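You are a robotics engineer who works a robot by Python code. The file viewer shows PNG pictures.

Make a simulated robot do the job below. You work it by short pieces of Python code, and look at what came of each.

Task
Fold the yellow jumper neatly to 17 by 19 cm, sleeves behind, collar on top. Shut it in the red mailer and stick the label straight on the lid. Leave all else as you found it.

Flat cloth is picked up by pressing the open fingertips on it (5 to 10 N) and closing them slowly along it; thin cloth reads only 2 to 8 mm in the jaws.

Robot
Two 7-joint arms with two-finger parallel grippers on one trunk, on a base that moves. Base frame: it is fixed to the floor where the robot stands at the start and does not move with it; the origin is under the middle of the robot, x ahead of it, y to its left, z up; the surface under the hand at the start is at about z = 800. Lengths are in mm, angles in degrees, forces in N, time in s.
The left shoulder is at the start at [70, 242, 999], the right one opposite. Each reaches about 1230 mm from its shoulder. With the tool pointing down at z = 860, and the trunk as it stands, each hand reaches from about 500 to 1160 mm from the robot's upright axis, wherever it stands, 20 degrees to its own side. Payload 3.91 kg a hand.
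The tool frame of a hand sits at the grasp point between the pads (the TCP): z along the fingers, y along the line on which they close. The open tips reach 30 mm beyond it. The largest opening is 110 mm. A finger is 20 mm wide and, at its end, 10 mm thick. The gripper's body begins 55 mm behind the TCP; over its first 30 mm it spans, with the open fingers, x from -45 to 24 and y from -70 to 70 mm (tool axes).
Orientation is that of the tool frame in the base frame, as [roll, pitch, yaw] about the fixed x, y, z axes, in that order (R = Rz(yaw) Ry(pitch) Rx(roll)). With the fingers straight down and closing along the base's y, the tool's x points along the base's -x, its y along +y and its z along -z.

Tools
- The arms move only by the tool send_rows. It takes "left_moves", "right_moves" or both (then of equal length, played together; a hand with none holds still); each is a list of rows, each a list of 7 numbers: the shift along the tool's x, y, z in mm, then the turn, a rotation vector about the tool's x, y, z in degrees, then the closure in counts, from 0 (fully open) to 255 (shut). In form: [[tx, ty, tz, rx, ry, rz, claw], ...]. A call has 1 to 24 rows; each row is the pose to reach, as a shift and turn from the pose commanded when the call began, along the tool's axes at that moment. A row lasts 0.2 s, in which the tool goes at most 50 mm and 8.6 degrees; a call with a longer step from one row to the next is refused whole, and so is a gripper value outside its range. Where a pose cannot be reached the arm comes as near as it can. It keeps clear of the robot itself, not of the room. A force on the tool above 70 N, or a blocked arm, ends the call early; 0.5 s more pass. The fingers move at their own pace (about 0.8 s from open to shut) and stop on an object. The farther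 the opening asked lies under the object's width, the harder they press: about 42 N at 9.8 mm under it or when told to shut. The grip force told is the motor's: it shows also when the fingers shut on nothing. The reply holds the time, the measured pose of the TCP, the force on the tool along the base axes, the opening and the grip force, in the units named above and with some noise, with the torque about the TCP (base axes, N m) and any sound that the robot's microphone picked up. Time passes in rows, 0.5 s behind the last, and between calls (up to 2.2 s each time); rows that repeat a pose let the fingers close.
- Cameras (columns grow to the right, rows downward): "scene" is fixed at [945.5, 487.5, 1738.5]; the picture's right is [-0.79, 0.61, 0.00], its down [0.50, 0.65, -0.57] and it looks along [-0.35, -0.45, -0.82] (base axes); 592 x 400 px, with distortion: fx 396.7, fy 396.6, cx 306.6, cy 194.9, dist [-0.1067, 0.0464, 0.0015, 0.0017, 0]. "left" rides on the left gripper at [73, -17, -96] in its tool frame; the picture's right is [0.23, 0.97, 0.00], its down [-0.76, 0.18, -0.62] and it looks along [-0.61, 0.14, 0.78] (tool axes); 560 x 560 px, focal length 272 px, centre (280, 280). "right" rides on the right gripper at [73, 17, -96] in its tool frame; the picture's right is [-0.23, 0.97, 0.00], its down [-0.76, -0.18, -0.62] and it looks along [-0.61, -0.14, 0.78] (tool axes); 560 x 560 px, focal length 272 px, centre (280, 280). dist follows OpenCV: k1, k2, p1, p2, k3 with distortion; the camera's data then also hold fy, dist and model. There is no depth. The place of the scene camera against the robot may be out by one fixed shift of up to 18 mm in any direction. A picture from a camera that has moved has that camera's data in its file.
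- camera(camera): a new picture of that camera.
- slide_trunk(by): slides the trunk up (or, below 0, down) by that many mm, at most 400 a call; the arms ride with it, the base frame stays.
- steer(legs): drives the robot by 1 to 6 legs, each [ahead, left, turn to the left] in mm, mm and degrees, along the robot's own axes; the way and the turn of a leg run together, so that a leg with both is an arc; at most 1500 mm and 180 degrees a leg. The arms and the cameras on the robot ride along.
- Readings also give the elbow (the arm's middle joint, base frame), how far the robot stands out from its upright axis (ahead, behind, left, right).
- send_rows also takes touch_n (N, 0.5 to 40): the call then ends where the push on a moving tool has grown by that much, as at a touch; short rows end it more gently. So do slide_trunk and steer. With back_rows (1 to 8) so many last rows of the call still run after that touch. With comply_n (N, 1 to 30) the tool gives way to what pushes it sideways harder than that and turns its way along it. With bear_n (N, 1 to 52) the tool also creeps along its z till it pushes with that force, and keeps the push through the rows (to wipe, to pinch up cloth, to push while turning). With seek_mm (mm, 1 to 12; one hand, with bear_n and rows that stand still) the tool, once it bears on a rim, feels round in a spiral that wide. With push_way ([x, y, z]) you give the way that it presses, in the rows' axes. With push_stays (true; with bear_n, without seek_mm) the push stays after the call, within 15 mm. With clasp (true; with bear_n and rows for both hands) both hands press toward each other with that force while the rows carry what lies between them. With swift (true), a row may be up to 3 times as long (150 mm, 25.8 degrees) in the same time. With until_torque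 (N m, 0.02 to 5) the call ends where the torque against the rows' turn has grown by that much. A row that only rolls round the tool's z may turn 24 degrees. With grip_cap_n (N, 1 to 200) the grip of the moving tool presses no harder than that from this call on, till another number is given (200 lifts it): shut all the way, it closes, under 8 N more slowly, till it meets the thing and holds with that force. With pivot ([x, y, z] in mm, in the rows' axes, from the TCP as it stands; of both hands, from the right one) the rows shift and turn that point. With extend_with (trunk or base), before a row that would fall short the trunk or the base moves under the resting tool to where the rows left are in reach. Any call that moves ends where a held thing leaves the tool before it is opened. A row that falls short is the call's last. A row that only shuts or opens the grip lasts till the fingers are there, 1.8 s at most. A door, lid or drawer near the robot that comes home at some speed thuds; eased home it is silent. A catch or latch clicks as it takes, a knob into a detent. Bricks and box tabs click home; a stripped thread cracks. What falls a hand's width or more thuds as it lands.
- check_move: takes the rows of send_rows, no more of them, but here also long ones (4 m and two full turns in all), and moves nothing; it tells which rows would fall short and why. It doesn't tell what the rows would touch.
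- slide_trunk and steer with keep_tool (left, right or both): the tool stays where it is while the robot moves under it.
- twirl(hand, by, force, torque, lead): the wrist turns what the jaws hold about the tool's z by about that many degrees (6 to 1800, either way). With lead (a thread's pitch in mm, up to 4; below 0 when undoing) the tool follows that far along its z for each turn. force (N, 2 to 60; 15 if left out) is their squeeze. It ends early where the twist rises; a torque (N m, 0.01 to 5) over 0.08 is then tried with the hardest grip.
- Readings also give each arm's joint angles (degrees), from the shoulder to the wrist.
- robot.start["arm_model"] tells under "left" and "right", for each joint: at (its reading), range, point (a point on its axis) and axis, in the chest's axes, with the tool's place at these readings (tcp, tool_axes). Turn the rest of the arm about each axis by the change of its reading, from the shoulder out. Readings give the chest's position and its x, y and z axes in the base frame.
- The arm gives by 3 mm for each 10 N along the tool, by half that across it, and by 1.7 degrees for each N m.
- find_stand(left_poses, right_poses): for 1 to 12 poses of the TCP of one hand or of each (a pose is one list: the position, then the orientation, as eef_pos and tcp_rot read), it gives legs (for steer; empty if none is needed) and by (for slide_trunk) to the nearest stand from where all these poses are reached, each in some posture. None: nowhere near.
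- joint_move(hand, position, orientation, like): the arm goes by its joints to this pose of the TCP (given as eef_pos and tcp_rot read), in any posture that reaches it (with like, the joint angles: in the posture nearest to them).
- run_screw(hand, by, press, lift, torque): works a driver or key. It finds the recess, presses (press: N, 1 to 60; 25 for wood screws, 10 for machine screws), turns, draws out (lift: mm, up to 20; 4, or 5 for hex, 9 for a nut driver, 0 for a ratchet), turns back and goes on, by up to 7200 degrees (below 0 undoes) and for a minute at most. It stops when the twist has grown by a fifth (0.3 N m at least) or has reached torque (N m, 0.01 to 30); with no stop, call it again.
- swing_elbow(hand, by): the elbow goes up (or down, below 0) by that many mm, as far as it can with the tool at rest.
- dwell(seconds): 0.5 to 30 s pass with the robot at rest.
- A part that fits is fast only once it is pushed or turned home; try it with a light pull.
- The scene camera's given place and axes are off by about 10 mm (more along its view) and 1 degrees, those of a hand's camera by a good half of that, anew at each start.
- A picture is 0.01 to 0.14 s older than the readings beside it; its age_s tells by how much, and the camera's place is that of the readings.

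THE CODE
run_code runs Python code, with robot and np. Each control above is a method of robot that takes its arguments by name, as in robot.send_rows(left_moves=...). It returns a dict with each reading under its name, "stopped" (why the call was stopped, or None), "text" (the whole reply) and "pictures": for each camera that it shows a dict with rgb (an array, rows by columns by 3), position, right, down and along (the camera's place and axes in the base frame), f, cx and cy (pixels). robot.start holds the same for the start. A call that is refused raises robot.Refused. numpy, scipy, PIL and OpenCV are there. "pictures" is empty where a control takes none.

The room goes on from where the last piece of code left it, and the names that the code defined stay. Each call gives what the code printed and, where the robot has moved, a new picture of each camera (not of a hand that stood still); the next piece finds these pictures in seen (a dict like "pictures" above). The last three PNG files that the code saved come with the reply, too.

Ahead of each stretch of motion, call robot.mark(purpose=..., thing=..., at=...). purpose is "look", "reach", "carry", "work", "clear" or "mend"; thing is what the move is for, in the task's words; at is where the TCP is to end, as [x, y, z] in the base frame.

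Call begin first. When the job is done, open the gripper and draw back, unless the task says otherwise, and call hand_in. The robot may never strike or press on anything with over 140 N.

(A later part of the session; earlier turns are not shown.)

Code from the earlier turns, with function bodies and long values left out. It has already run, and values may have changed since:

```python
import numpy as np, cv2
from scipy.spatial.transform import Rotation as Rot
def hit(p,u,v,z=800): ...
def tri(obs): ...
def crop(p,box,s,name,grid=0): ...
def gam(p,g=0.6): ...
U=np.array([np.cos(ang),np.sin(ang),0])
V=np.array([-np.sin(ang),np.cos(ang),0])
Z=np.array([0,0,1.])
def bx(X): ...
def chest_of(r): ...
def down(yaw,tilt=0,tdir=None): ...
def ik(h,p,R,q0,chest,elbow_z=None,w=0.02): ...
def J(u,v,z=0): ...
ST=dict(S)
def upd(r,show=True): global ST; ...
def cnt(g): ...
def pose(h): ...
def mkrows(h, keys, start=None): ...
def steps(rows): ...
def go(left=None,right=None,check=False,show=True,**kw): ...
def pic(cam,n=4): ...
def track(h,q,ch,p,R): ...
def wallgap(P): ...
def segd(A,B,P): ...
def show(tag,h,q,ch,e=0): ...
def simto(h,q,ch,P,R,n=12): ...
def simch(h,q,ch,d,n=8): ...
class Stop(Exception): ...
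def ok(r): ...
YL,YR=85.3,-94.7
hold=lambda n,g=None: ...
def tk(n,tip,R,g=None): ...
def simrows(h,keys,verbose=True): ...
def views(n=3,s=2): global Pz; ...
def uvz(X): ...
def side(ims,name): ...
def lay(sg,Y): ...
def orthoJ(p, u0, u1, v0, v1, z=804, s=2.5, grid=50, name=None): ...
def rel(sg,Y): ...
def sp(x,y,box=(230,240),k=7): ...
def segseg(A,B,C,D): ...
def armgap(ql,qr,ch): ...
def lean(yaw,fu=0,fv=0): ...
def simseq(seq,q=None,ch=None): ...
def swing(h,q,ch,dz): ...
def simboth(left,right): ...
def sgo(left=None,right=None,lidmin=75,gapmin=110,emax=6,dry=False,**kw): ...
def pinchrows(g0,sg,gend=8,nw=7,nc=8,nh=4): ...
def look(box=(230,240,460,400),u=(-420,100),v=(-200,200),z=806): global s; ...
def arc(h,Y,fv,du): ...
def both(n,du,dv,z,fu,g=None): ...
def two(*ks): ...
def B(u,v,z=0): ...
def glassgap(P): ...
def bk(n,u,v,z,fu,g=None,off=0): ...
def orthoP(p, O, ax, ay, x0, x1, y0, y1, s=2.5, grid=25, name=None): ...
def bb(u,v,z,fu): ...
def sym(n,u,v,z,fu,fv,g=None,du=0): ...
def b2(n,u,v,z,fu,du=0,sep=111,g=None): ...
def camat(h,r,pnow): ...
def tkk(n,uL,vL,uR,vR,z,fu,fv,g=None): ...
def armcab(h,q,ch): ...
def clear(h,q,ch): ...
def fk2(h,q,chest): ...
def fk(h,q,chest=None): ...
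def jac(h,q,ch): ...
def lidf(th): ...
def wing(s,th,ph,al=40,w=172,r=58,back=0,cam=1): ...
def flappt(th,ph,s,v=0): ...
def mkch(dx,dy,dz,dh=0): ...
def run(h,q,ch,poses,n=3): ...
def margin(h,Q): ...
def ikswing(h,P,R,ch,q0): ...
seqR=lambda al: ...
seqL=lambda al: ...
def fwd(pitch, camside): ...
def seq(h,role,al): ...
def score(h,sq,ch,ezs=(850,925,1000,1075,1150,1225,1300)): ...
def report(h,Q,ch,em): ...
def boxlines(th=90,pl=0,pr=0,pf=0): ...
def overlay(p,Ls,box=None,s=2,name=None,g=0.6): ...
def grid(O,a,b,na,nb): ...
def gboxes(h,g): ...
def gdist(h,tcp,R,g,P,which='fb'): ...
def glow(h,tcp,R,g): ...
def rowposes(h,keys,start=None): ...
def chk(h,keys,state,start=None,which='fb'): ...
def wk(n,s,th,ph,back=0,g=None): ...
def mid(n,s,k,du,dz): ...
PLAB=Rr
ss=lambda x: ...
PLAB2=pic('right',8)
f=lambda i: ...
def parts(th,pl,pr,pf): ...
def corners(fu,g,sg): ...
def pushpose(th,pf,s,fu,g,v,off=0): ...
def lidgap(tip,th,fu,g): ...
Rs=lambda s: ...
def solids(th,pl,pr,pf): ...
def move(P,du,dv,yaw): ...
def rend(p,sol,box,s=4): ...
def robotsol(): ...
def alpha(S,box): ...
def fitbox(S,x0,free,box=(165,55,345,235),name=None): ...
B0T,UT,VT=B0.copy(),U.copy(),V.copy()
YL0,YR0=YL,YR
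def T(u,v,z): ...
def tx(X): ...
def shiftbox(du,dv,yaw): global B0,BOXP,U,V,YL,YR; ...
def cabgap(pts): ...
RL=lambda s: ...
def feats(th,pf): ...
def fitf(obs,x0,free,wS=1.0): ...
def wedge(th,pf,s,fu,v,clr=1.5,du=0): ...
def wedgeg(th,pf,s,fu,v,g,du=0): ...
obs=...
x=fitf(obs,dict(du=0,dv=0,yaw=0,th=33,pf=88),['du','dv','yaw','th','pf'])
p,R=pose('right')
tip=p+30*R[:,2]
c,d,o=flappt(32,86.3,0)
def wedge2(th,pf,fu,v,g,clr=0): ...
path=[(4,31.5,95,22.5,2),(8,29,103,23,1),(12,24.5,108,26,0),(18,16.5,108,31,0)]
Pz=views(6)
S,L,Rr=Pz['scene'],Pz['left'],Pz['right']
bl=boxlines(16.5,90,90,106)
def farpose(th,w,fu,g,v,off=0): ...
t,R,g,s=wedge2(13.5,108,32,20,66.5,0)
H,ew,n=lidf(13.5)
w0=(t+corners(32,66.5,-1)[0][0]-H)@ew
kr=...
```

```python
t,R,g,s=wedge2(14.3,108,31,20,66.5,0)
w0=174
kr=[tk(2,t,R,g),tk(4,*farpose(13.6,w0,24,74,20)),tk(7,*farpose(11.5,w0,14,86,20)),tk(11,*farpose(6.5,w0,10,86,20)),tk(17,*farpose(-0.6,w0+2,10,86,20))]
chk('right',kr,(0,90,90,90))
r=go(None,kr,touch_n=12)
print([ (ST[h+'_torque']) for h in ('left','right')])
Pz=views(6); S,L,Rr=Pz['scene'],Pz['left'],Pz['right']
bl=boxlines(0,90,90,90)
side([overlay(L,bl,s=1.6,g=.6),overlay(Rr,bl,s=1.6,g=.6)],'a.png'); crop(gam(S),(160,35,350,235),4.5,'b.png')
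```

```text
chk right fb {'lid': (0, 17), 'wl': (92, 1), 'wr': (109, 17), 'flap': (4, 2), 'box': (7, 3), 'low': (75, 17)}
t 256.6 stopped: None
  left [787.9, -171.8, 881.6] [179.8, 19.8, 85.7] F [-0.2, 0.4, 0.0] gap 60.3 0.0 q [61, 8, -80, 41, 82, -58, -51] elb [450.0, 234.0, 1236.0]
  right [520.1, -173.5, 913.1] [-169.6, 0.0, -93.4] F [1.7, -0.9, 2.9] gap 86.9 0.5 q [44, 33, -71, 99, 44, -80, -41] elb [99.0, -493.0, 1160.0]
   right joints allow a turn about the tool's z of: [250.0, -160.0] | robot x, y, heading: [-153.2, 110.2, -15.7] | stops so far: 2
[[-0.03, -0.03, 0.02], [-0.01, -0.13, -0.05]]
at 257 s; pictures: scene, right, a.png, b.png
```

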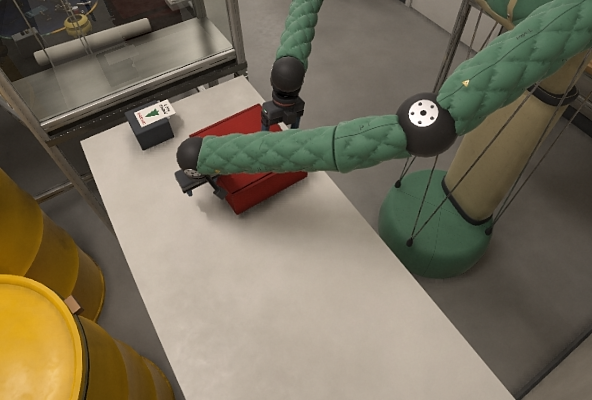

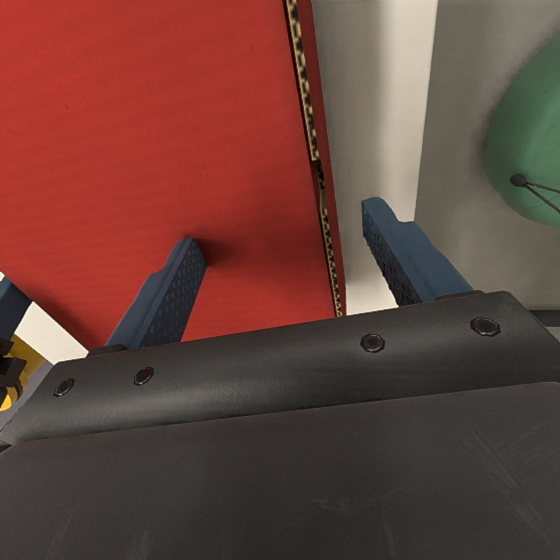

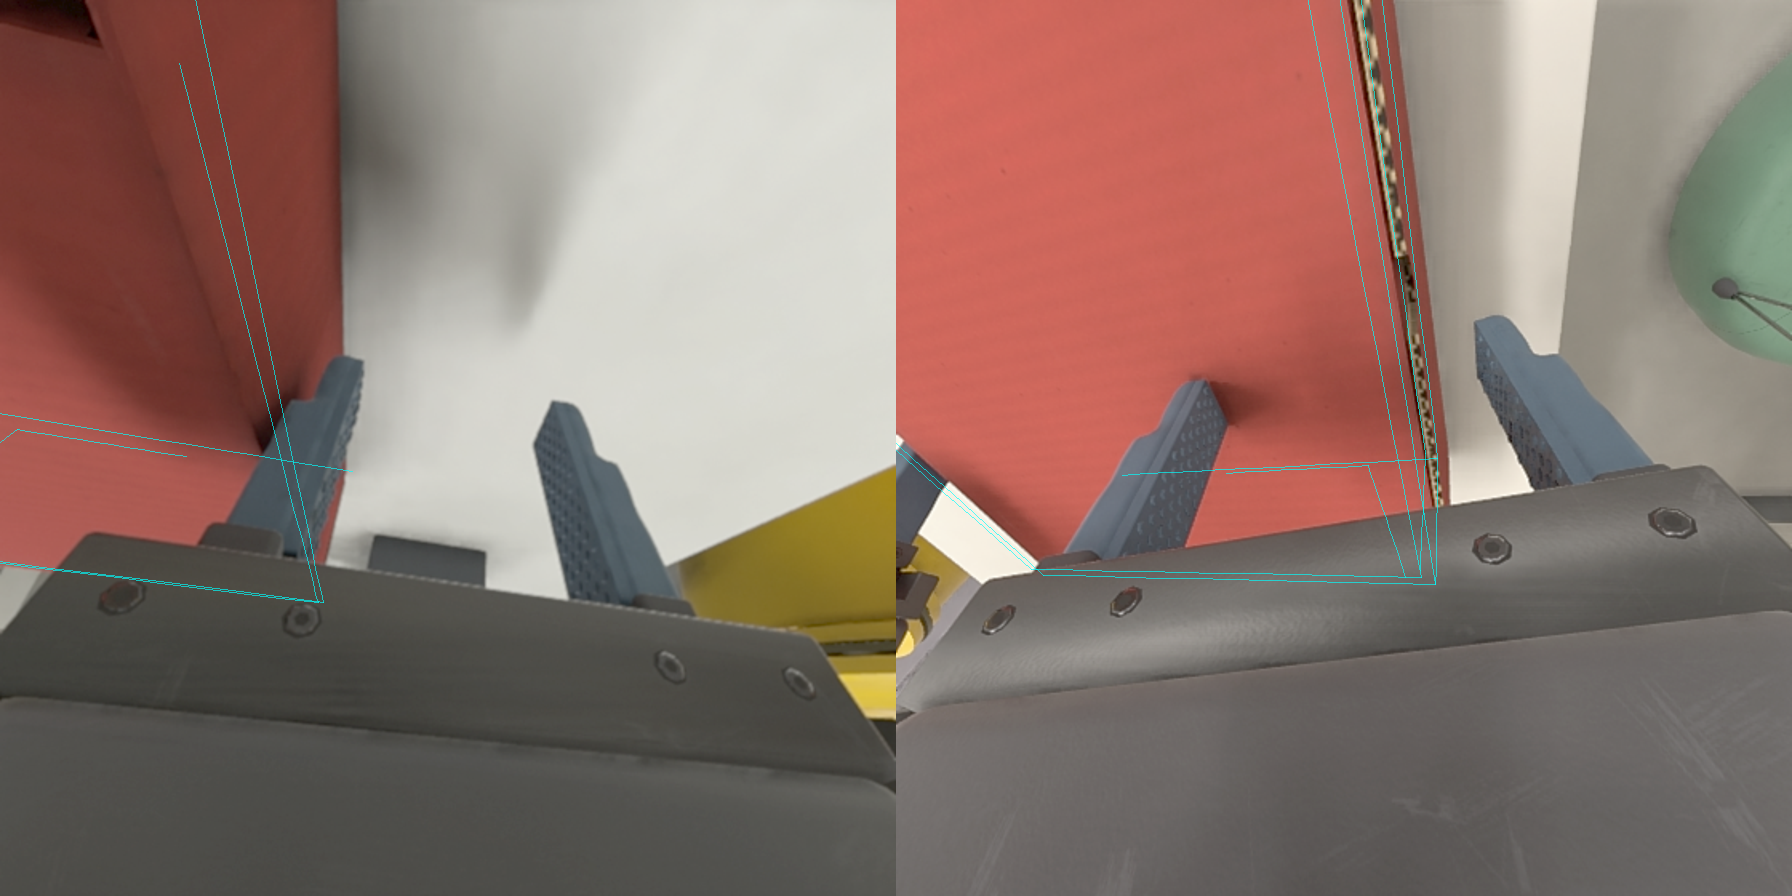

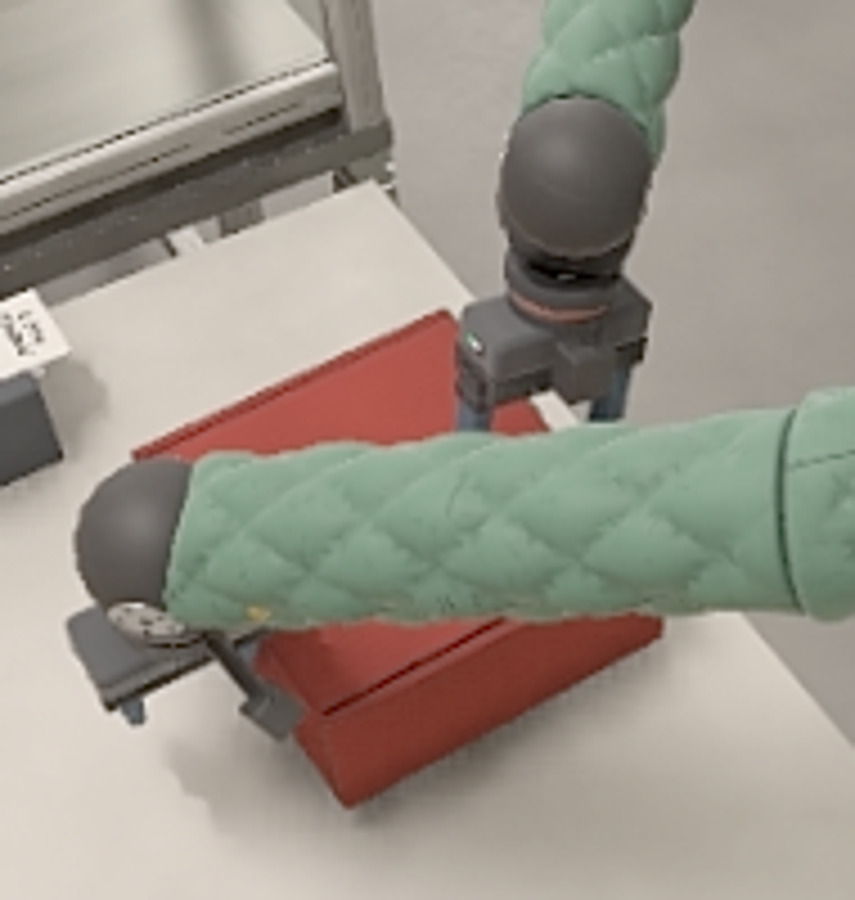

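```python
p,R=pose('right')
robot.mark(purpose='work',thing='red mailer',at=(p-6*Z).tolist())
r=go(None,[(8,p-6*Z,R,None)],touch_n=3.5)
Pz=views(6); S,L,Rr=Pz['scene'],Pz['left'],Pz['right']
crop(gam(Rr),(150,0,450,330),3,'a.png')
side([crop(PLAB,(0,0,130,120),5,None,10),crop(PLAB2,(90,110,230,200),5,None,10)],'b.png')
```

```text
t 259.1 stopped: stopped in row 8 (right hand): the force on the tool changed by as much as was asked; the commanded pose now lies on the row's line, as far along as the tool got
  left [786.9, -171.5, 881.9] [179.8, 19.8, 85.7] F [-0.2, 0.4, -0.1] gap 60.3 0.1 q [61, 9, -80, 42, 82, -58, -51] elb [450.0, 236.0, 1236.0]
  right [519.9, -174.2, 907.9] [-169.6, 0.1, -93.3] F [0.4, -0.1, 0.2] gap 86.7 0.0 q [44, 33, -71, 98, 44, -79, -42] elb [98.0, -493.0, 1159.0]
   right joints allow a turn about the tool's z of: [250.0, -160.0] | robot x, y, heading: [-153.2, 110.2, -15.7] | stops so far: 2 | stopped in row 8 (right hand): the force on the tool changed by as much as was asked; the commanded pose now lies on the row's line, as far along as the tool got
at 259 s; pictures: scene, right, a.png, b.png
```

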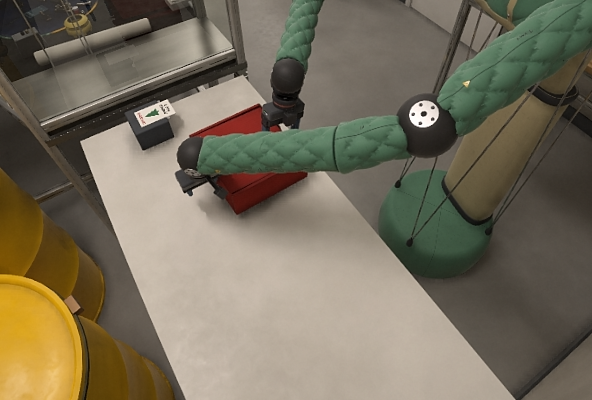

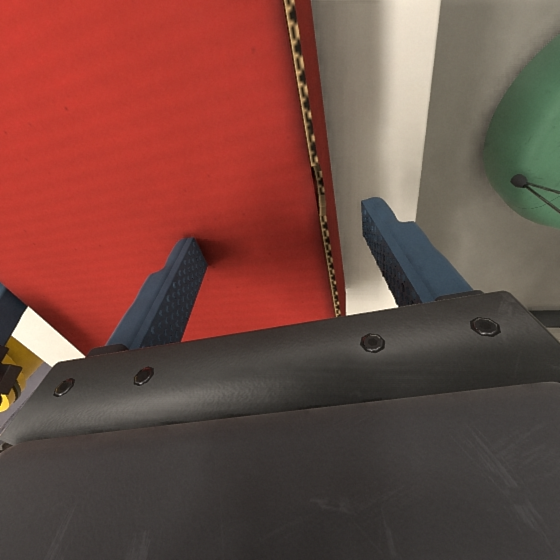

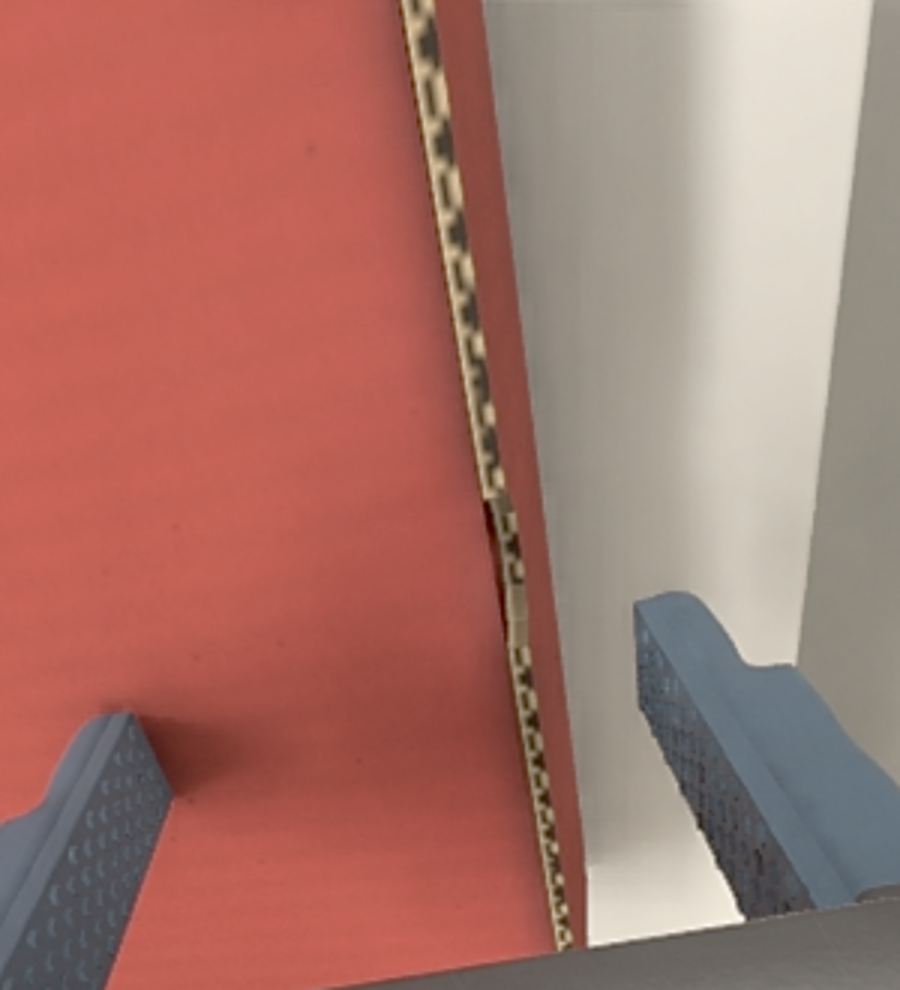

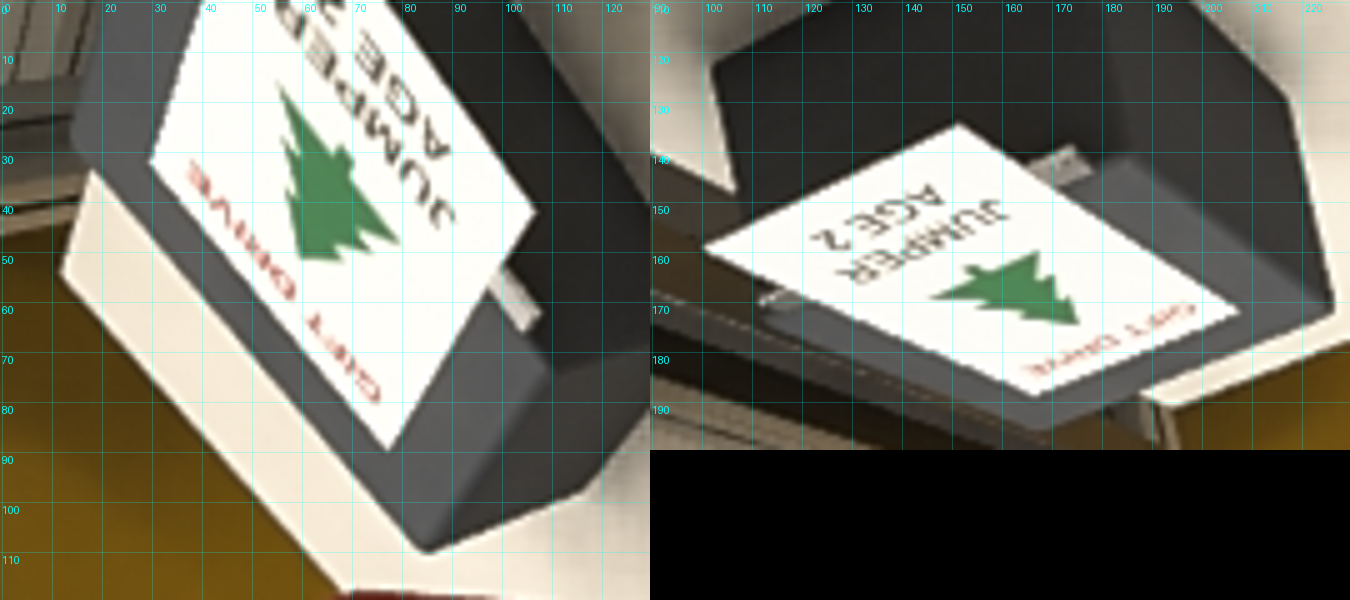

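```python
S=pic('scene',12)
C={}
for k,o in dict(nl=[(PLAB,106.8,42),(PLAB2,151.2,134.2),(S,175.3,112)],nr=[(PLAB2,99.7,159),(S,166.8,98.2)],fl=[(PLAB,77.2,90),(PLAB2,207.8,172),(S,141,127)],fr=[(PLAB,29.6,32),(PLAB2,166.3,189),(S,133.2,112)],bar=[(PLAB,108,62),(PLAB2,174,138.5)]).items():
    X,e=tri(o); C[k]=X; print(k,np.round(tx(X),1),e)
    if len(o)==3: print('   hand only',np.round(tx(tri(o[:2])[0]),1))
for z in (70,72,74): print(z,[np.round(tx(hit(PLAB2,u,v,800+z)),1).tolist() for u,v in ((151.2,134.2),(99.7,159),(166.3,189),(207.8,172))])
```

```text
nl [   1.6 -258.4   75.3] [array([-1.8, -1.2]), array([ 1.1, -1.2]), array([ 0.2, -0. ])]
   hand only [  -9.4 -252.3   84.6]
nr [   1.9 -336.2   75.2] [array([ 0.2, -0.6]), array([-0.1, -0.2])]
fl [ 116.2 -257.4   76.2] [array([-1.3, -0.8]), array([ 1. , -1.5]), array([-0. , -0.3])]
   hand only [  99.6 -251.2   86.9]
fr [ 115.6 -333.8   76.7] [array([-2.5, -1.2]), array([ 1. , -1.6]), array([ 0.2, -0.2])]
   hand only [  97.1 -323.5   88.4]
bar [  14.7 -241.8   81.4] [array([-0.1,  0.3]), array([-0.3, -0.2])]
70 [[9.0, -265.4, 70.0], [9.2, -344.2, 70.0], [131.5, -347.3, 70.0], [130.4, -266.5, 70.0]]
72 [[6.5, -263.6, 72.0], [6.7, -341.7, 72.0], [127.7, -344.7, 72.0], [126.7, -264.7, 72.0]]
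74 [[4.0, -261.8, 74.0], [4.2, -339.1, 74.0], [124.0, -342.1, 74.0], [123.0, -262.9, 74.0]]
at 259 s; pictures: none, as the robot has not moved
```

```python
shiftbox(-4.5,0,0)
def Rlab(pitch,yaw=0):
    R=down(YR0); R=Rot.from_rotvec(-VT*np.radians(90-pitch)).as_matrix()@R
    return Rot.from_euler('z',yaw,degrees=True).as_matrix()@R
p,R=pose('right'); tip=p+30*R[:,2]; pl,Rl=pose('left'); tl=pl+30*Rl[:,2]
kr=[tk(3,tip+26*Z-4*U,lean(YR,14,0),80),tk(8,T(-205,-70,150),Rlab(55),50),tk(14,T(-140,-240,128),Rlab(25),30),tk(18,T(-70,-295,92),Rlab(12),26),tk(22,T(-22,-298,79),Rlab(9),26)]
RW=lambda fu=0:lean(YL+90,fu,0)
rv=Rot.from_matrix(Rl.T@RW(5)).as_rotvec(); RL=lambda s:Rl@Rot.from_rotvec(rv*s).as_matrix()
kl=[tk(2,tl+4*U+8*Z,Rl,60),tk(7,tl+2*U+75*Z+15*V,RL(.08),40),tk(14,B(-30,25,195),RL(.55),10),tk(22,B(-105,-1.4,215),RW(5),0)]
chk('right',kr,(-2,90,90,88)); chk('right',kr[:2],(-2,90,90,88)); chk('left',kl,(-2,90,90,88)); sgo(kl,kr,dry=True)
Q,em=run('left',np.array(ST['left_joint angles']),chest_of(ST),[(k[1]+30*k[2][:,2],k[2]) for k in kl]+[(B(-70,0,90),RW(0)),(B(-175,0,86),RW(0))]); print(report('left',Q,chest_of(ST),em))
```

```text
box frame [1.6 5.  0. ] yaw 1.19
 chk right fb {'lid': (9, 1), 'wl': (92, 1), 'wr': (41, 10), 'flap': (24, 1), 'box': (18, 3), 'low': (23, 22)}
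 chk right fb {'lid': (9, 1), 'wl': (92, 1), 'wr': (63, 8), 'flap': (24, 1), 'box': (18, 3), 'low': (77, 1)}
 chk left fb {'lid': (2, 1), 'wl': (45, 1), 'wr': (142, 2), 'flap': (176, 22), 'box': (1, 1), 'low': (53, 1)}
sim left steps 18.4 7.4 q [66, 15, -82, 80, 62, -86, 76] elb [484, 284, 1281] wall 460 lid 1 err 0.3
sim right steps 34.3 5.4 q [20, 24, -21, 68, -45, 3, -16] elb [-11, -407, 1031] wall 160 lid 112 err 0.2
arm gap 267
left q0 [61, 9, -80, 42, 82, -58, -51] qend [58, 14, -85, 77, 60, -80, 77] marg [103, 30, 62, 36, 81, 30, 95] cab 431 wall 533 err 0.3 elb [456, 231, 1236]
at 259 s; pictures: none, as the robot has not moved
```

```python
robot.mark(purpose='reach',thing='label',at=(T(16,-298,75)-30*Rlab(9)[:,2]).tolist())
sgo(kl,kr,lidmin=0,grip_cap_n=200)
Pz=views(6); S,L,Rr=Pz['scene'],Pz['left'],Pz['right']
crop(gam(S),(110,60,330,230),4.5,'a.png')
side([overlay(L,boxlines(-2,90,90,88)[:4],s=1.6,g=.8),crop(Rr,(0,0,560,560),1.6,None)],'b.png')
```

```text
sim left steps 18.4 7.4 q [66, 15, -82, 80, 62, -86, 76] elb [484, 284, 1281] wall 460 lid 1 err 0.3
sim right steps 34.3 5.4 q [20, 24, -21, 68, -45, 3, -16] elb [-11, -407, 1031] wall 160 lid 112 err 0.2
arm gap 267
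t 264.4 stopped: None
  left [632.0, -200.7, 1045.1] [-179.9, 5.3, 176.7] F [0.4, 0.6, 0.1] gap 0.0 30.6 q [66, 15, -82, 80, 62, -86, 76] elb [478.0, 290.0, 1281.0]
  right [659.5, -504.5, 884.4] [-99.3, -0.2, -95.0] F [0.7, -0.5, -0.2] gap 25.7 0.0 q [20, 25, -22, 68, -40, 2, -20] elb [-18.0, -409.0, 1037.0]
   left joints allow a turn about the tool's z of: [250.0, -130.0] | right joints allow a turn about the tool's z of: [300.0, -180.0] | robot x, y, heading: [-153.2, 110.2, -15.7] | stops so far: 2
at 264 s; pictures: scene, right, left, a.png, b.png
```

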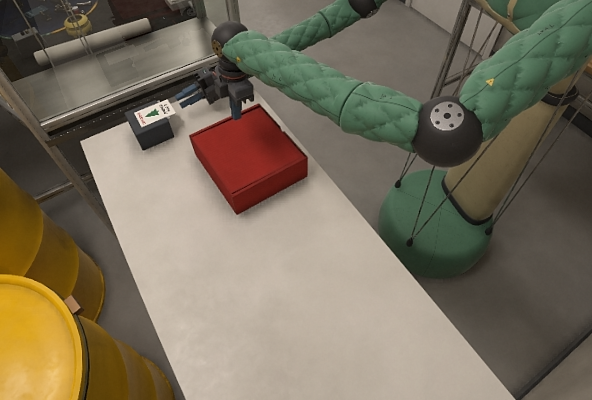

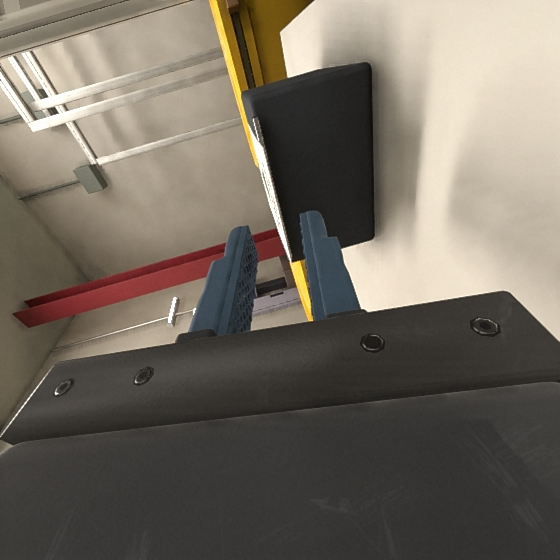

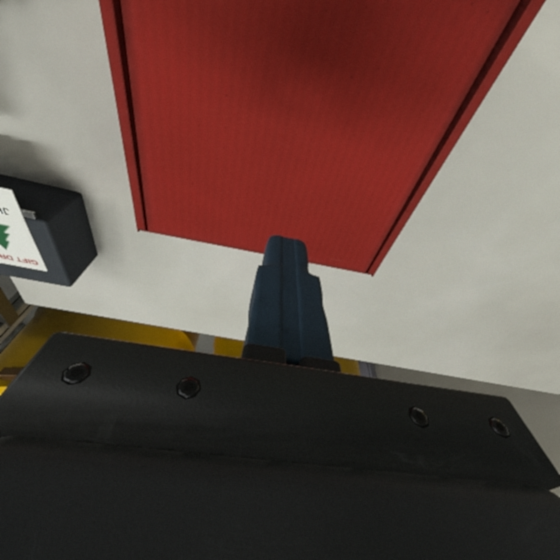

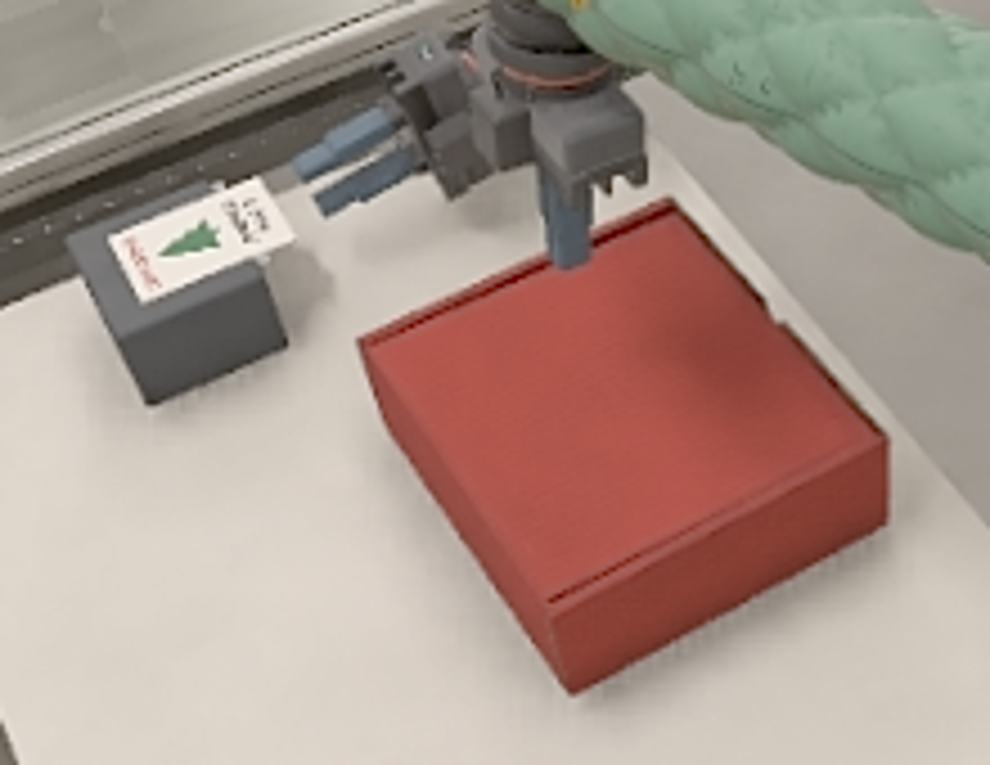

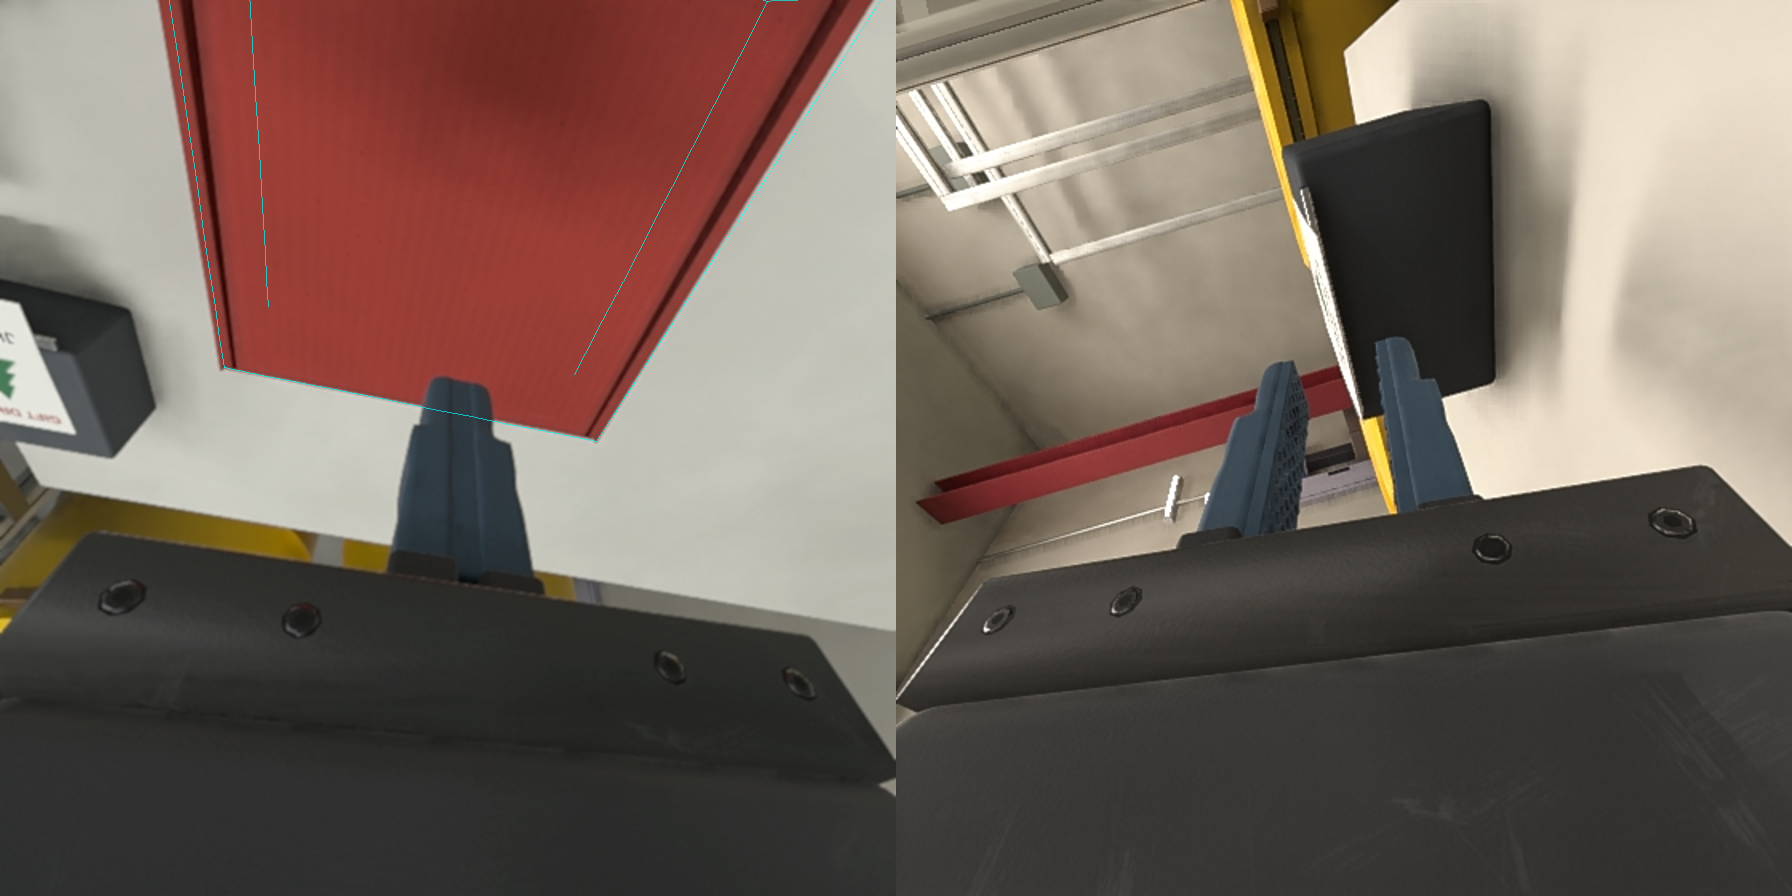

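```python
print('camR',np.round(tx(Rr['position']),1))
def lab(z,u0=2,u1=118,v0=-259.5,v1=-337): return [[T(u0,v0,z),T(u0,v1,z),T(u1,v1,z),T(u1,v0,z),T(u0,v0,z)]]
side([crop(Rr,(235,85,310,270),5.5,None,10),overlay(Rr,lab(75),(235,85,310,270),5.5,g=1)],'a.png')
crop(L,(0,165,110,295),7,'b.png',10)
print(fitbox(S,dict(du=0,dv=0,yaw=0,th=-2,pl=90,pr=90,pf=None),['du','dv','yaw']))
orthoP(L,B(0,0,90),-V,U,-150,150,-200,15,3.6,10,'c.png')
```

```text
camR [-151.  -369.8   83.6]
({'du': 1.48, 'dv': -1.63, 'yaw': 0.76, 'th': -2.0, 'pl': 90.0, 'pr': 90.0, 'pf': None}, np.float64(13.3))
at 264 s; pictures: a.png, b.png, c.png
```

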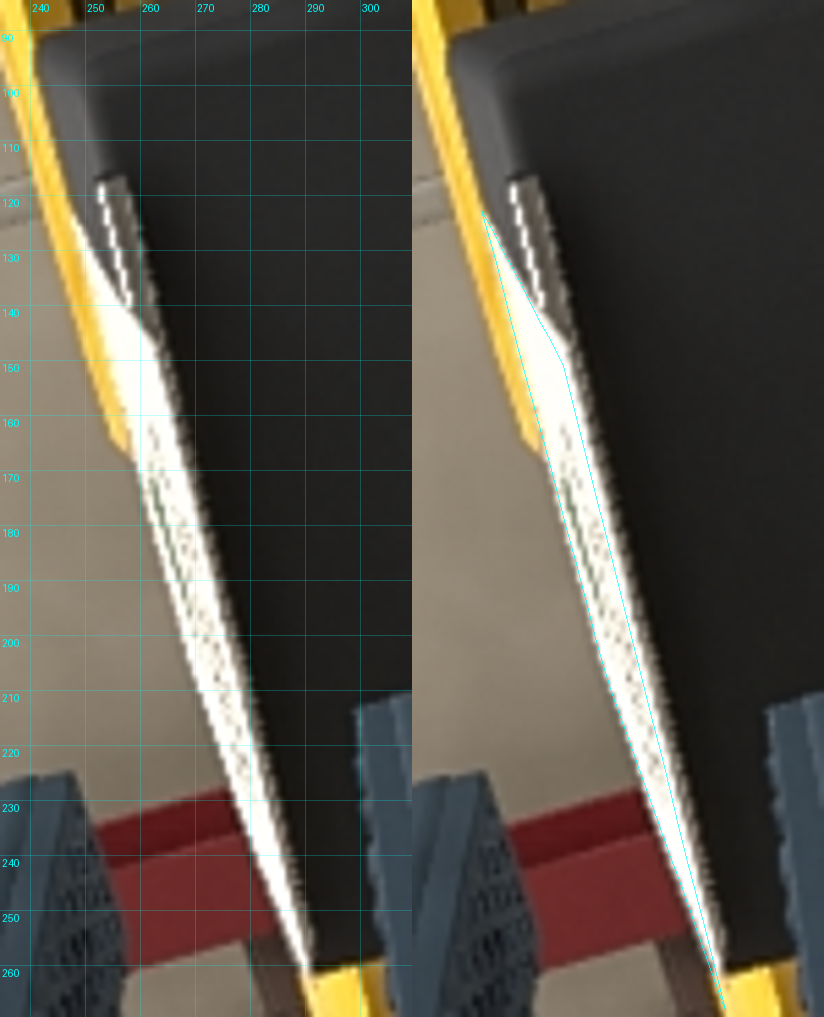

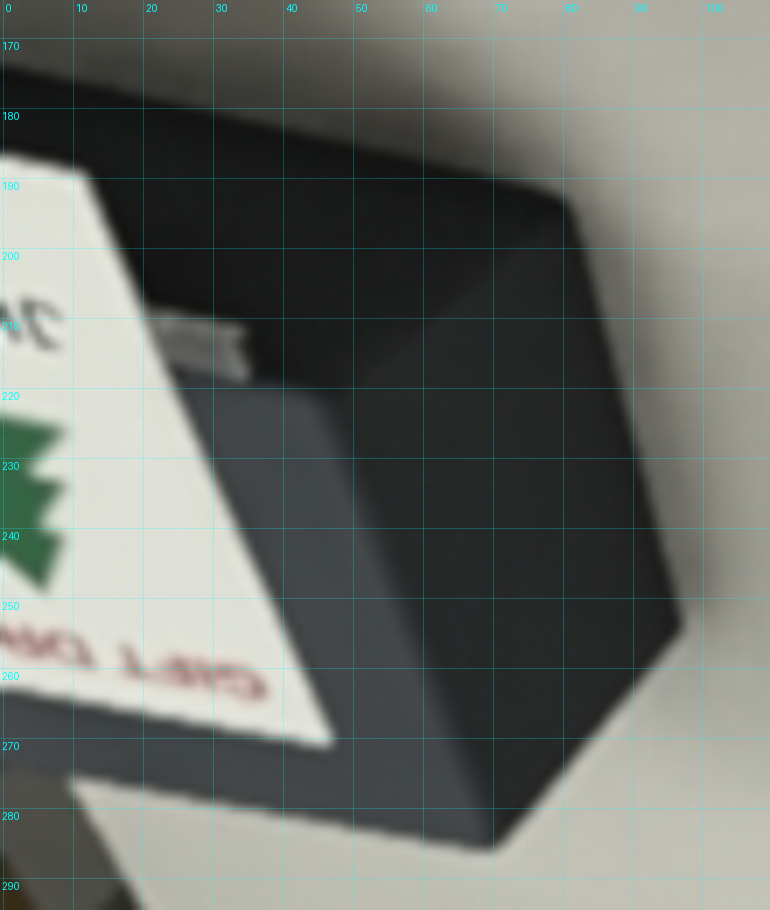

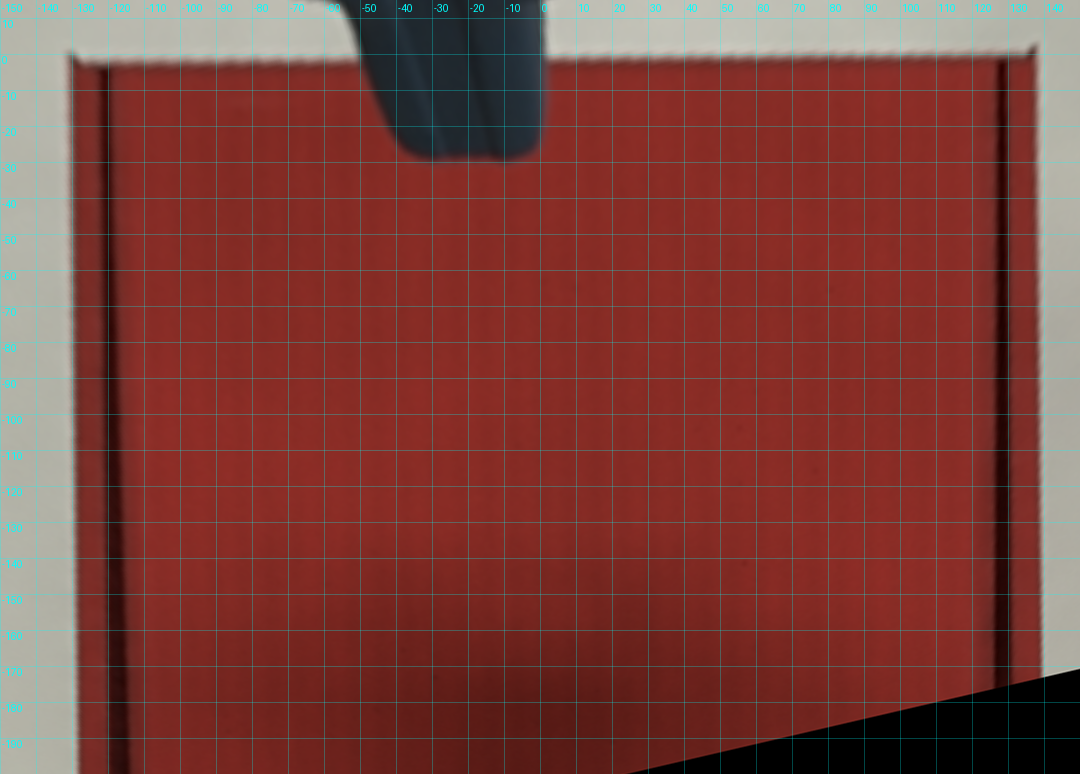

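```python
shiftbox(-0.3,-3.3,0.65)
print([np.round(tx(hit(L,u,v,874.6)),1).tolist() for u,v in ((12.2,189),(47.3,271.2),(0,186.3),(0,262.8))])
kr=[tk(4,T(14,-298.5,74.4),Rlab(7.5),16),tk(6,T(19,-298.5,73.5),Rlab(7),8),tk(7,T(19,-298.5,73.5),Rlab(7),0),tk(9,T(19,-298.5,73.5),Rlab(7),0)]
chk('right',kr,(-2,90,90,88))
robot.mark(purpose='reach',thing='label',at=kr[-1][1].tolist())
sgo(None,kr,lidmin=0)
Pz=views(6); S,L,Rr=Pz['scene'],Pz['left'],Pz['right']
side([crop(gam(S),(115,75,215,165),7,None),crop(Rr,(180,40,380,340),2.5,None)],'a.png')
```

```text
box frame [1.3 3.1 0. ] yaw 1.84
[[-0.2, -259.3, 74.6], [116.9, -262.0, 74.6], [-0.2, -270.3, 74.6], [117.5, -317.1, 74.6]]
 chk right fb {'lid': (125, 1), 'wl': (369, 1), 'wr': (125, 1), 'flap': (131, 1), 'box': (16, 6), 'low': (14, 5)}
sim right steps 12.9 0.6 q [24, 18, -15, 59, -42, 9, -26] elb [39, -370, 1030] wall 160 lid 100 err 0.3
arm gap 363
t 266.6 stopped: None
  left [631.8, -200.1, 1044.2] [-179.9, 5.3, 176.7] F [0.6, 0.3, 0.0] gap 0.0 30.2 q [66, 15, -82, 79, 62, -86, 76] elb [478.0, 289.0, 1281.0]
  right [700.9, -506.3, 880.6] [-96.4, 0.0, -94.6] F [-2.3, 2.5, 7.5] gap 0.0 38.8 q [24, 18, -14, 59, -42, 9, -27] elb [35.0, -363.0, 1032.0]
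   right joints allow a turn about the tool's z of: [280.0, -160.0] | robot x, y, heading: [-153.2, 110.3, -15.7] | stops so far: 2
at 267 s; pictures: scene, right, a.png
```

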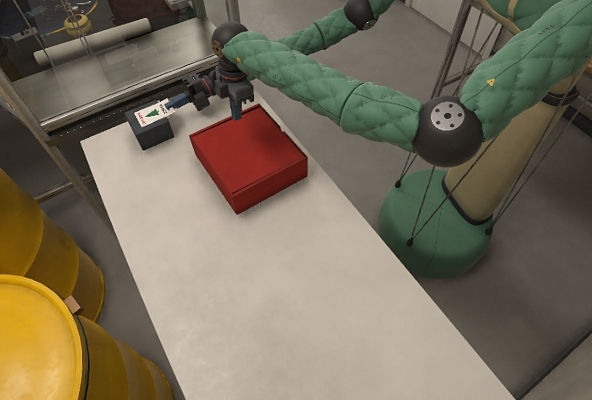

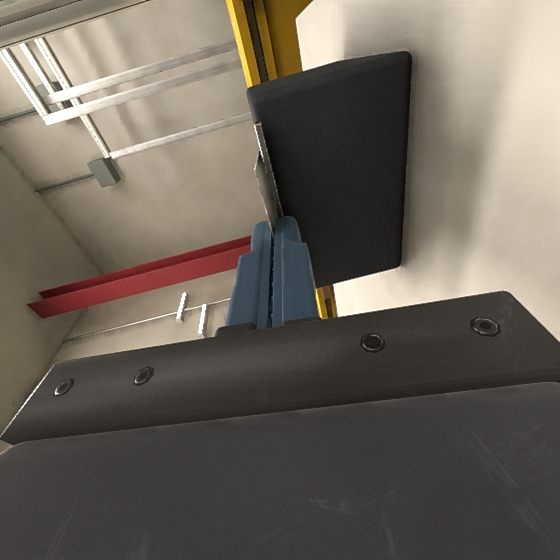

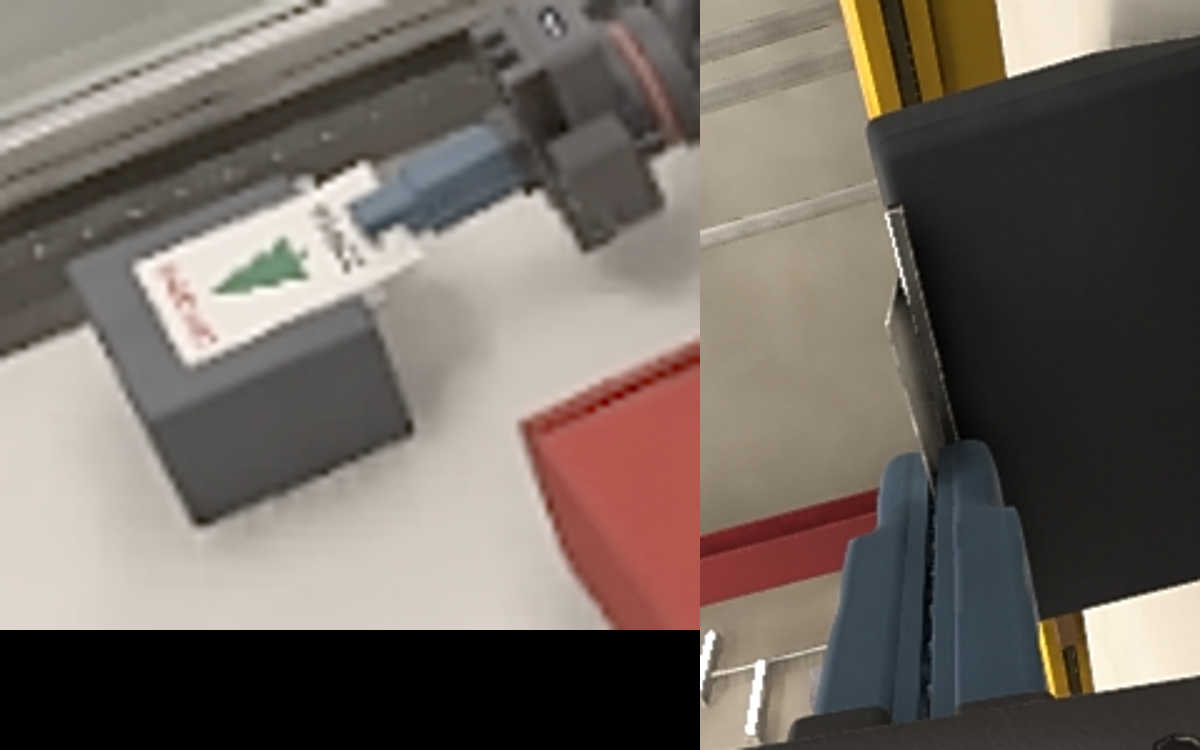

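```python
def peel(x,b): b=np.radians(b); return T(27+(x-8)-x*np.cos(b),-298.5,74.5+x*np.sin(b))
kr=[tk(3,peel(16,16),Rlab(14)),tk(7,peel(40,28),Rlab(26)),tk(11,peel(70,35),Rlab(33)),tk(15,peel(99,37),Rlab(35)),tk(18,peel(99,37)+16*Z-6*UT,Rlab(32))]
robot.mark(purpose='carry',thing='label',at=kr[-1][1].tolist())
sgo(None,kr,dry=True); r=go(None,kr,touch_n=16)
Pz=views(6); S,L,Rr=Pz['scene'],Pz['left'],Pz['right']
side([crop(gam(S),(115,60,215,165),7,None),crop(Rr,(150,20,450,340),2.3,None)],'a.png')
```

```text
sim right steps 6.9 3.3 q [62, 44, -91, 72, 11, -19, -15] elb [112, -582, 1293] wall 100 lid 99 err 0.3
arm gap 304
t 271.5 stopped: None
  left [632.0, -200.2, 1044.2] [-179.9, 5.3, 176.6] F [0.4, 0.5, 0.3] gap 0.0 30.2 q [66, 15, -82, 80, 62, -86, 77] elb [478.0, 292.0, 1281.0]
  right [720.4, -509.3, 962.5] [-122.6, 0.0, -94.8] F [0.7, 0.2, -0.3] gap 0.0 38.8 q [65, 44, -96, 72, 8, -19, -9] elb [117.0, -579.0, 1312.0]
   right joints allow a turn about the tool's z of: [320.0, -240.0] | robot x, y, heading: [-153.2, 110.2, -15.7] | stops so far: 2
at 272 s; pictures: scene, right, a.png
```

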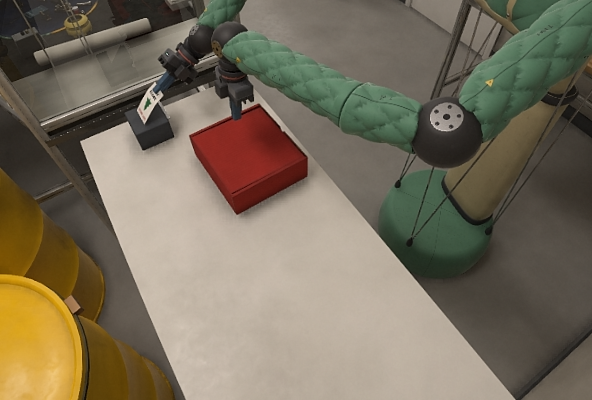

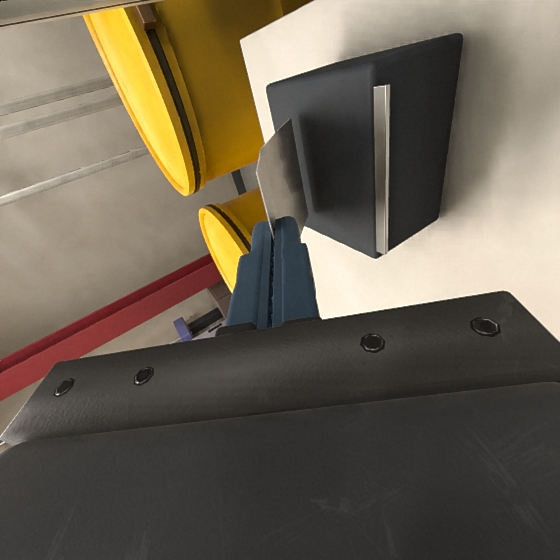

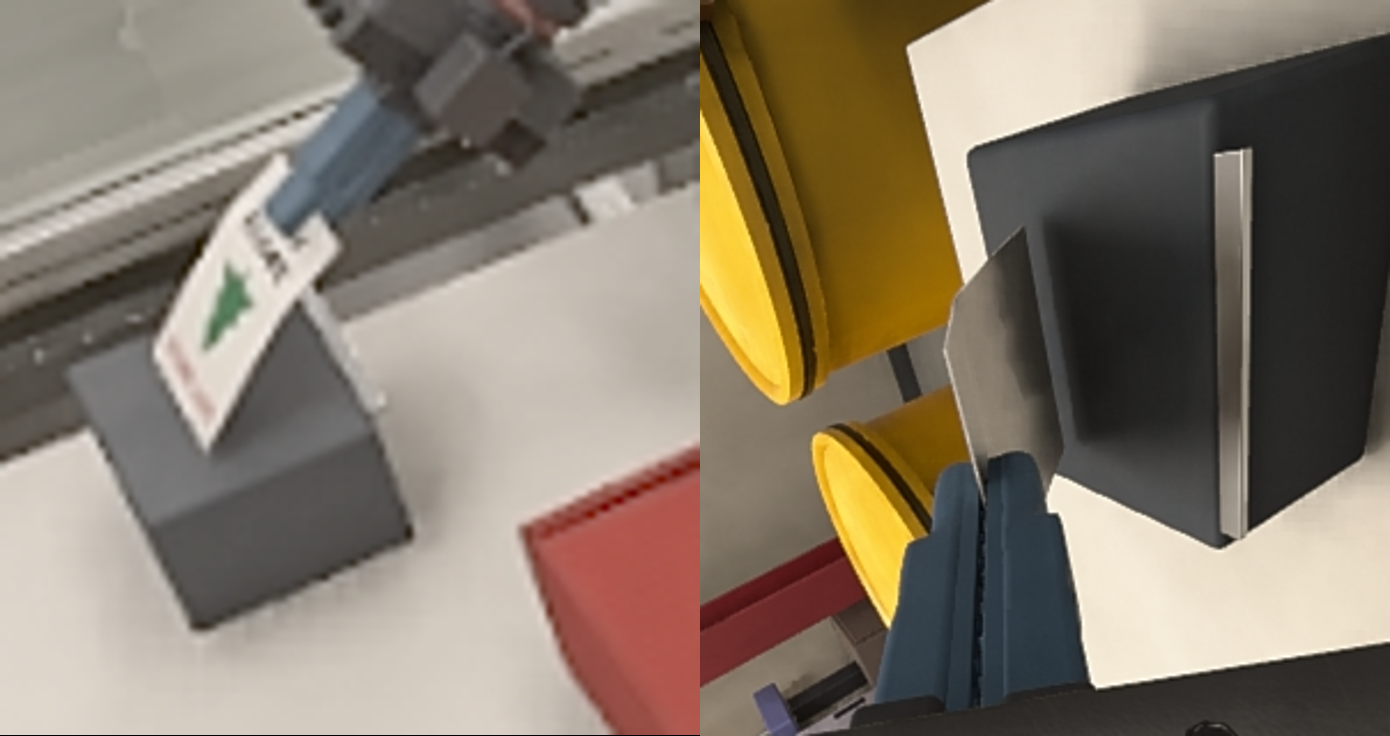

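```python
p,R=pose('right'); tip=p+30*R[:,2]
print('cab',armcab('right',np.array(ST['right_joint angles']),chest_of(ST)))
LT={}
for k,o in dict(fr=[(Rr,290.5,118.3),(S,136.4,109.8)],fl=[(Rr,307.4,216.6),(S,144.2,124.2)],nr=[(Rr,256.1,171),(S,154.9,81.4)]).items():
    X,e=tri(o); LT[k]=(X-tip)@R; print(k,np.round(tx(X),1),'tool',np.round(LT[k],1),e)
def Rbx(pitch,dy=0): return Rot.from_euler('z',dy,degrees=True).as_matrix()@lean(YR,90-pitch,0)
kr=[tk(4,T(5,-285,178),Rlab(28)),tk(12,B(-115,-110,175),Rbx(22)),tk(18,B(-157,-3,152),Rbx(20))]
sgo(None,kr,dry=True); chk('right',kr,(-2,90,90,88))
pl,Rl=pose('left'); print('left tip',bx(pl+30*Rl[:,2]))
def lpts(h):
    p,R=pose(h); return np.concatenate([[p+R@np.array([x,y,z]) for x in np.linspace(lo[0],hi[0],5) for y in np.linspace(lo[1],hi[1],7) for z in np.linspace(lo[2],hi[2],5)] for v in gboxes(h,ST[h+'_finger_gap']).values() for lo,hi in v])
LP=lpts('left'); print('hand gap',[int(gdist('right',p_,R_,0,LP)) for p_,R_,g_ in rowposes('right',kr)])
```

```text
cab 67.91339461145726
fr [ 105.  -336.7   78.3] tool [37.5 19.  96.6] [array([1.4, 0.6]), array([-0.3, -0.2])]
fl [ 104.9 -259.2   79.4] tool [-40.   18.2  95.8] [array([0.9, 0.4]), array([-0.3, -0.1])]
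nr [  19.7 -337.8  152.9] tool [ 38.8   2.1 -15.5] [array([5.1, 2.1]), array([-0.6, -0.5])]
sim right steps 31.7 1.3 q [42, 42, -82, 106, -27, -52, 2] elb [45, -548, 1172] wall 97 lid 77 err 0.3
arm gap 158
 chk right fb {'lid': (41, 18), 'wl': (108, 18), 'wr': (55, 13), 'flap': (41, 18), 'box': (33, 18), 'low': (115, 18)}
left tip [-103.3    2.   214.3]
hand gap [184, 181, 176, 171, 161, 145, 125, 105, 83, 64, 48, 42, 35, 35, 42, 49, 57, 63]
at 272 s; pictures: none, as the robot has not moved
```

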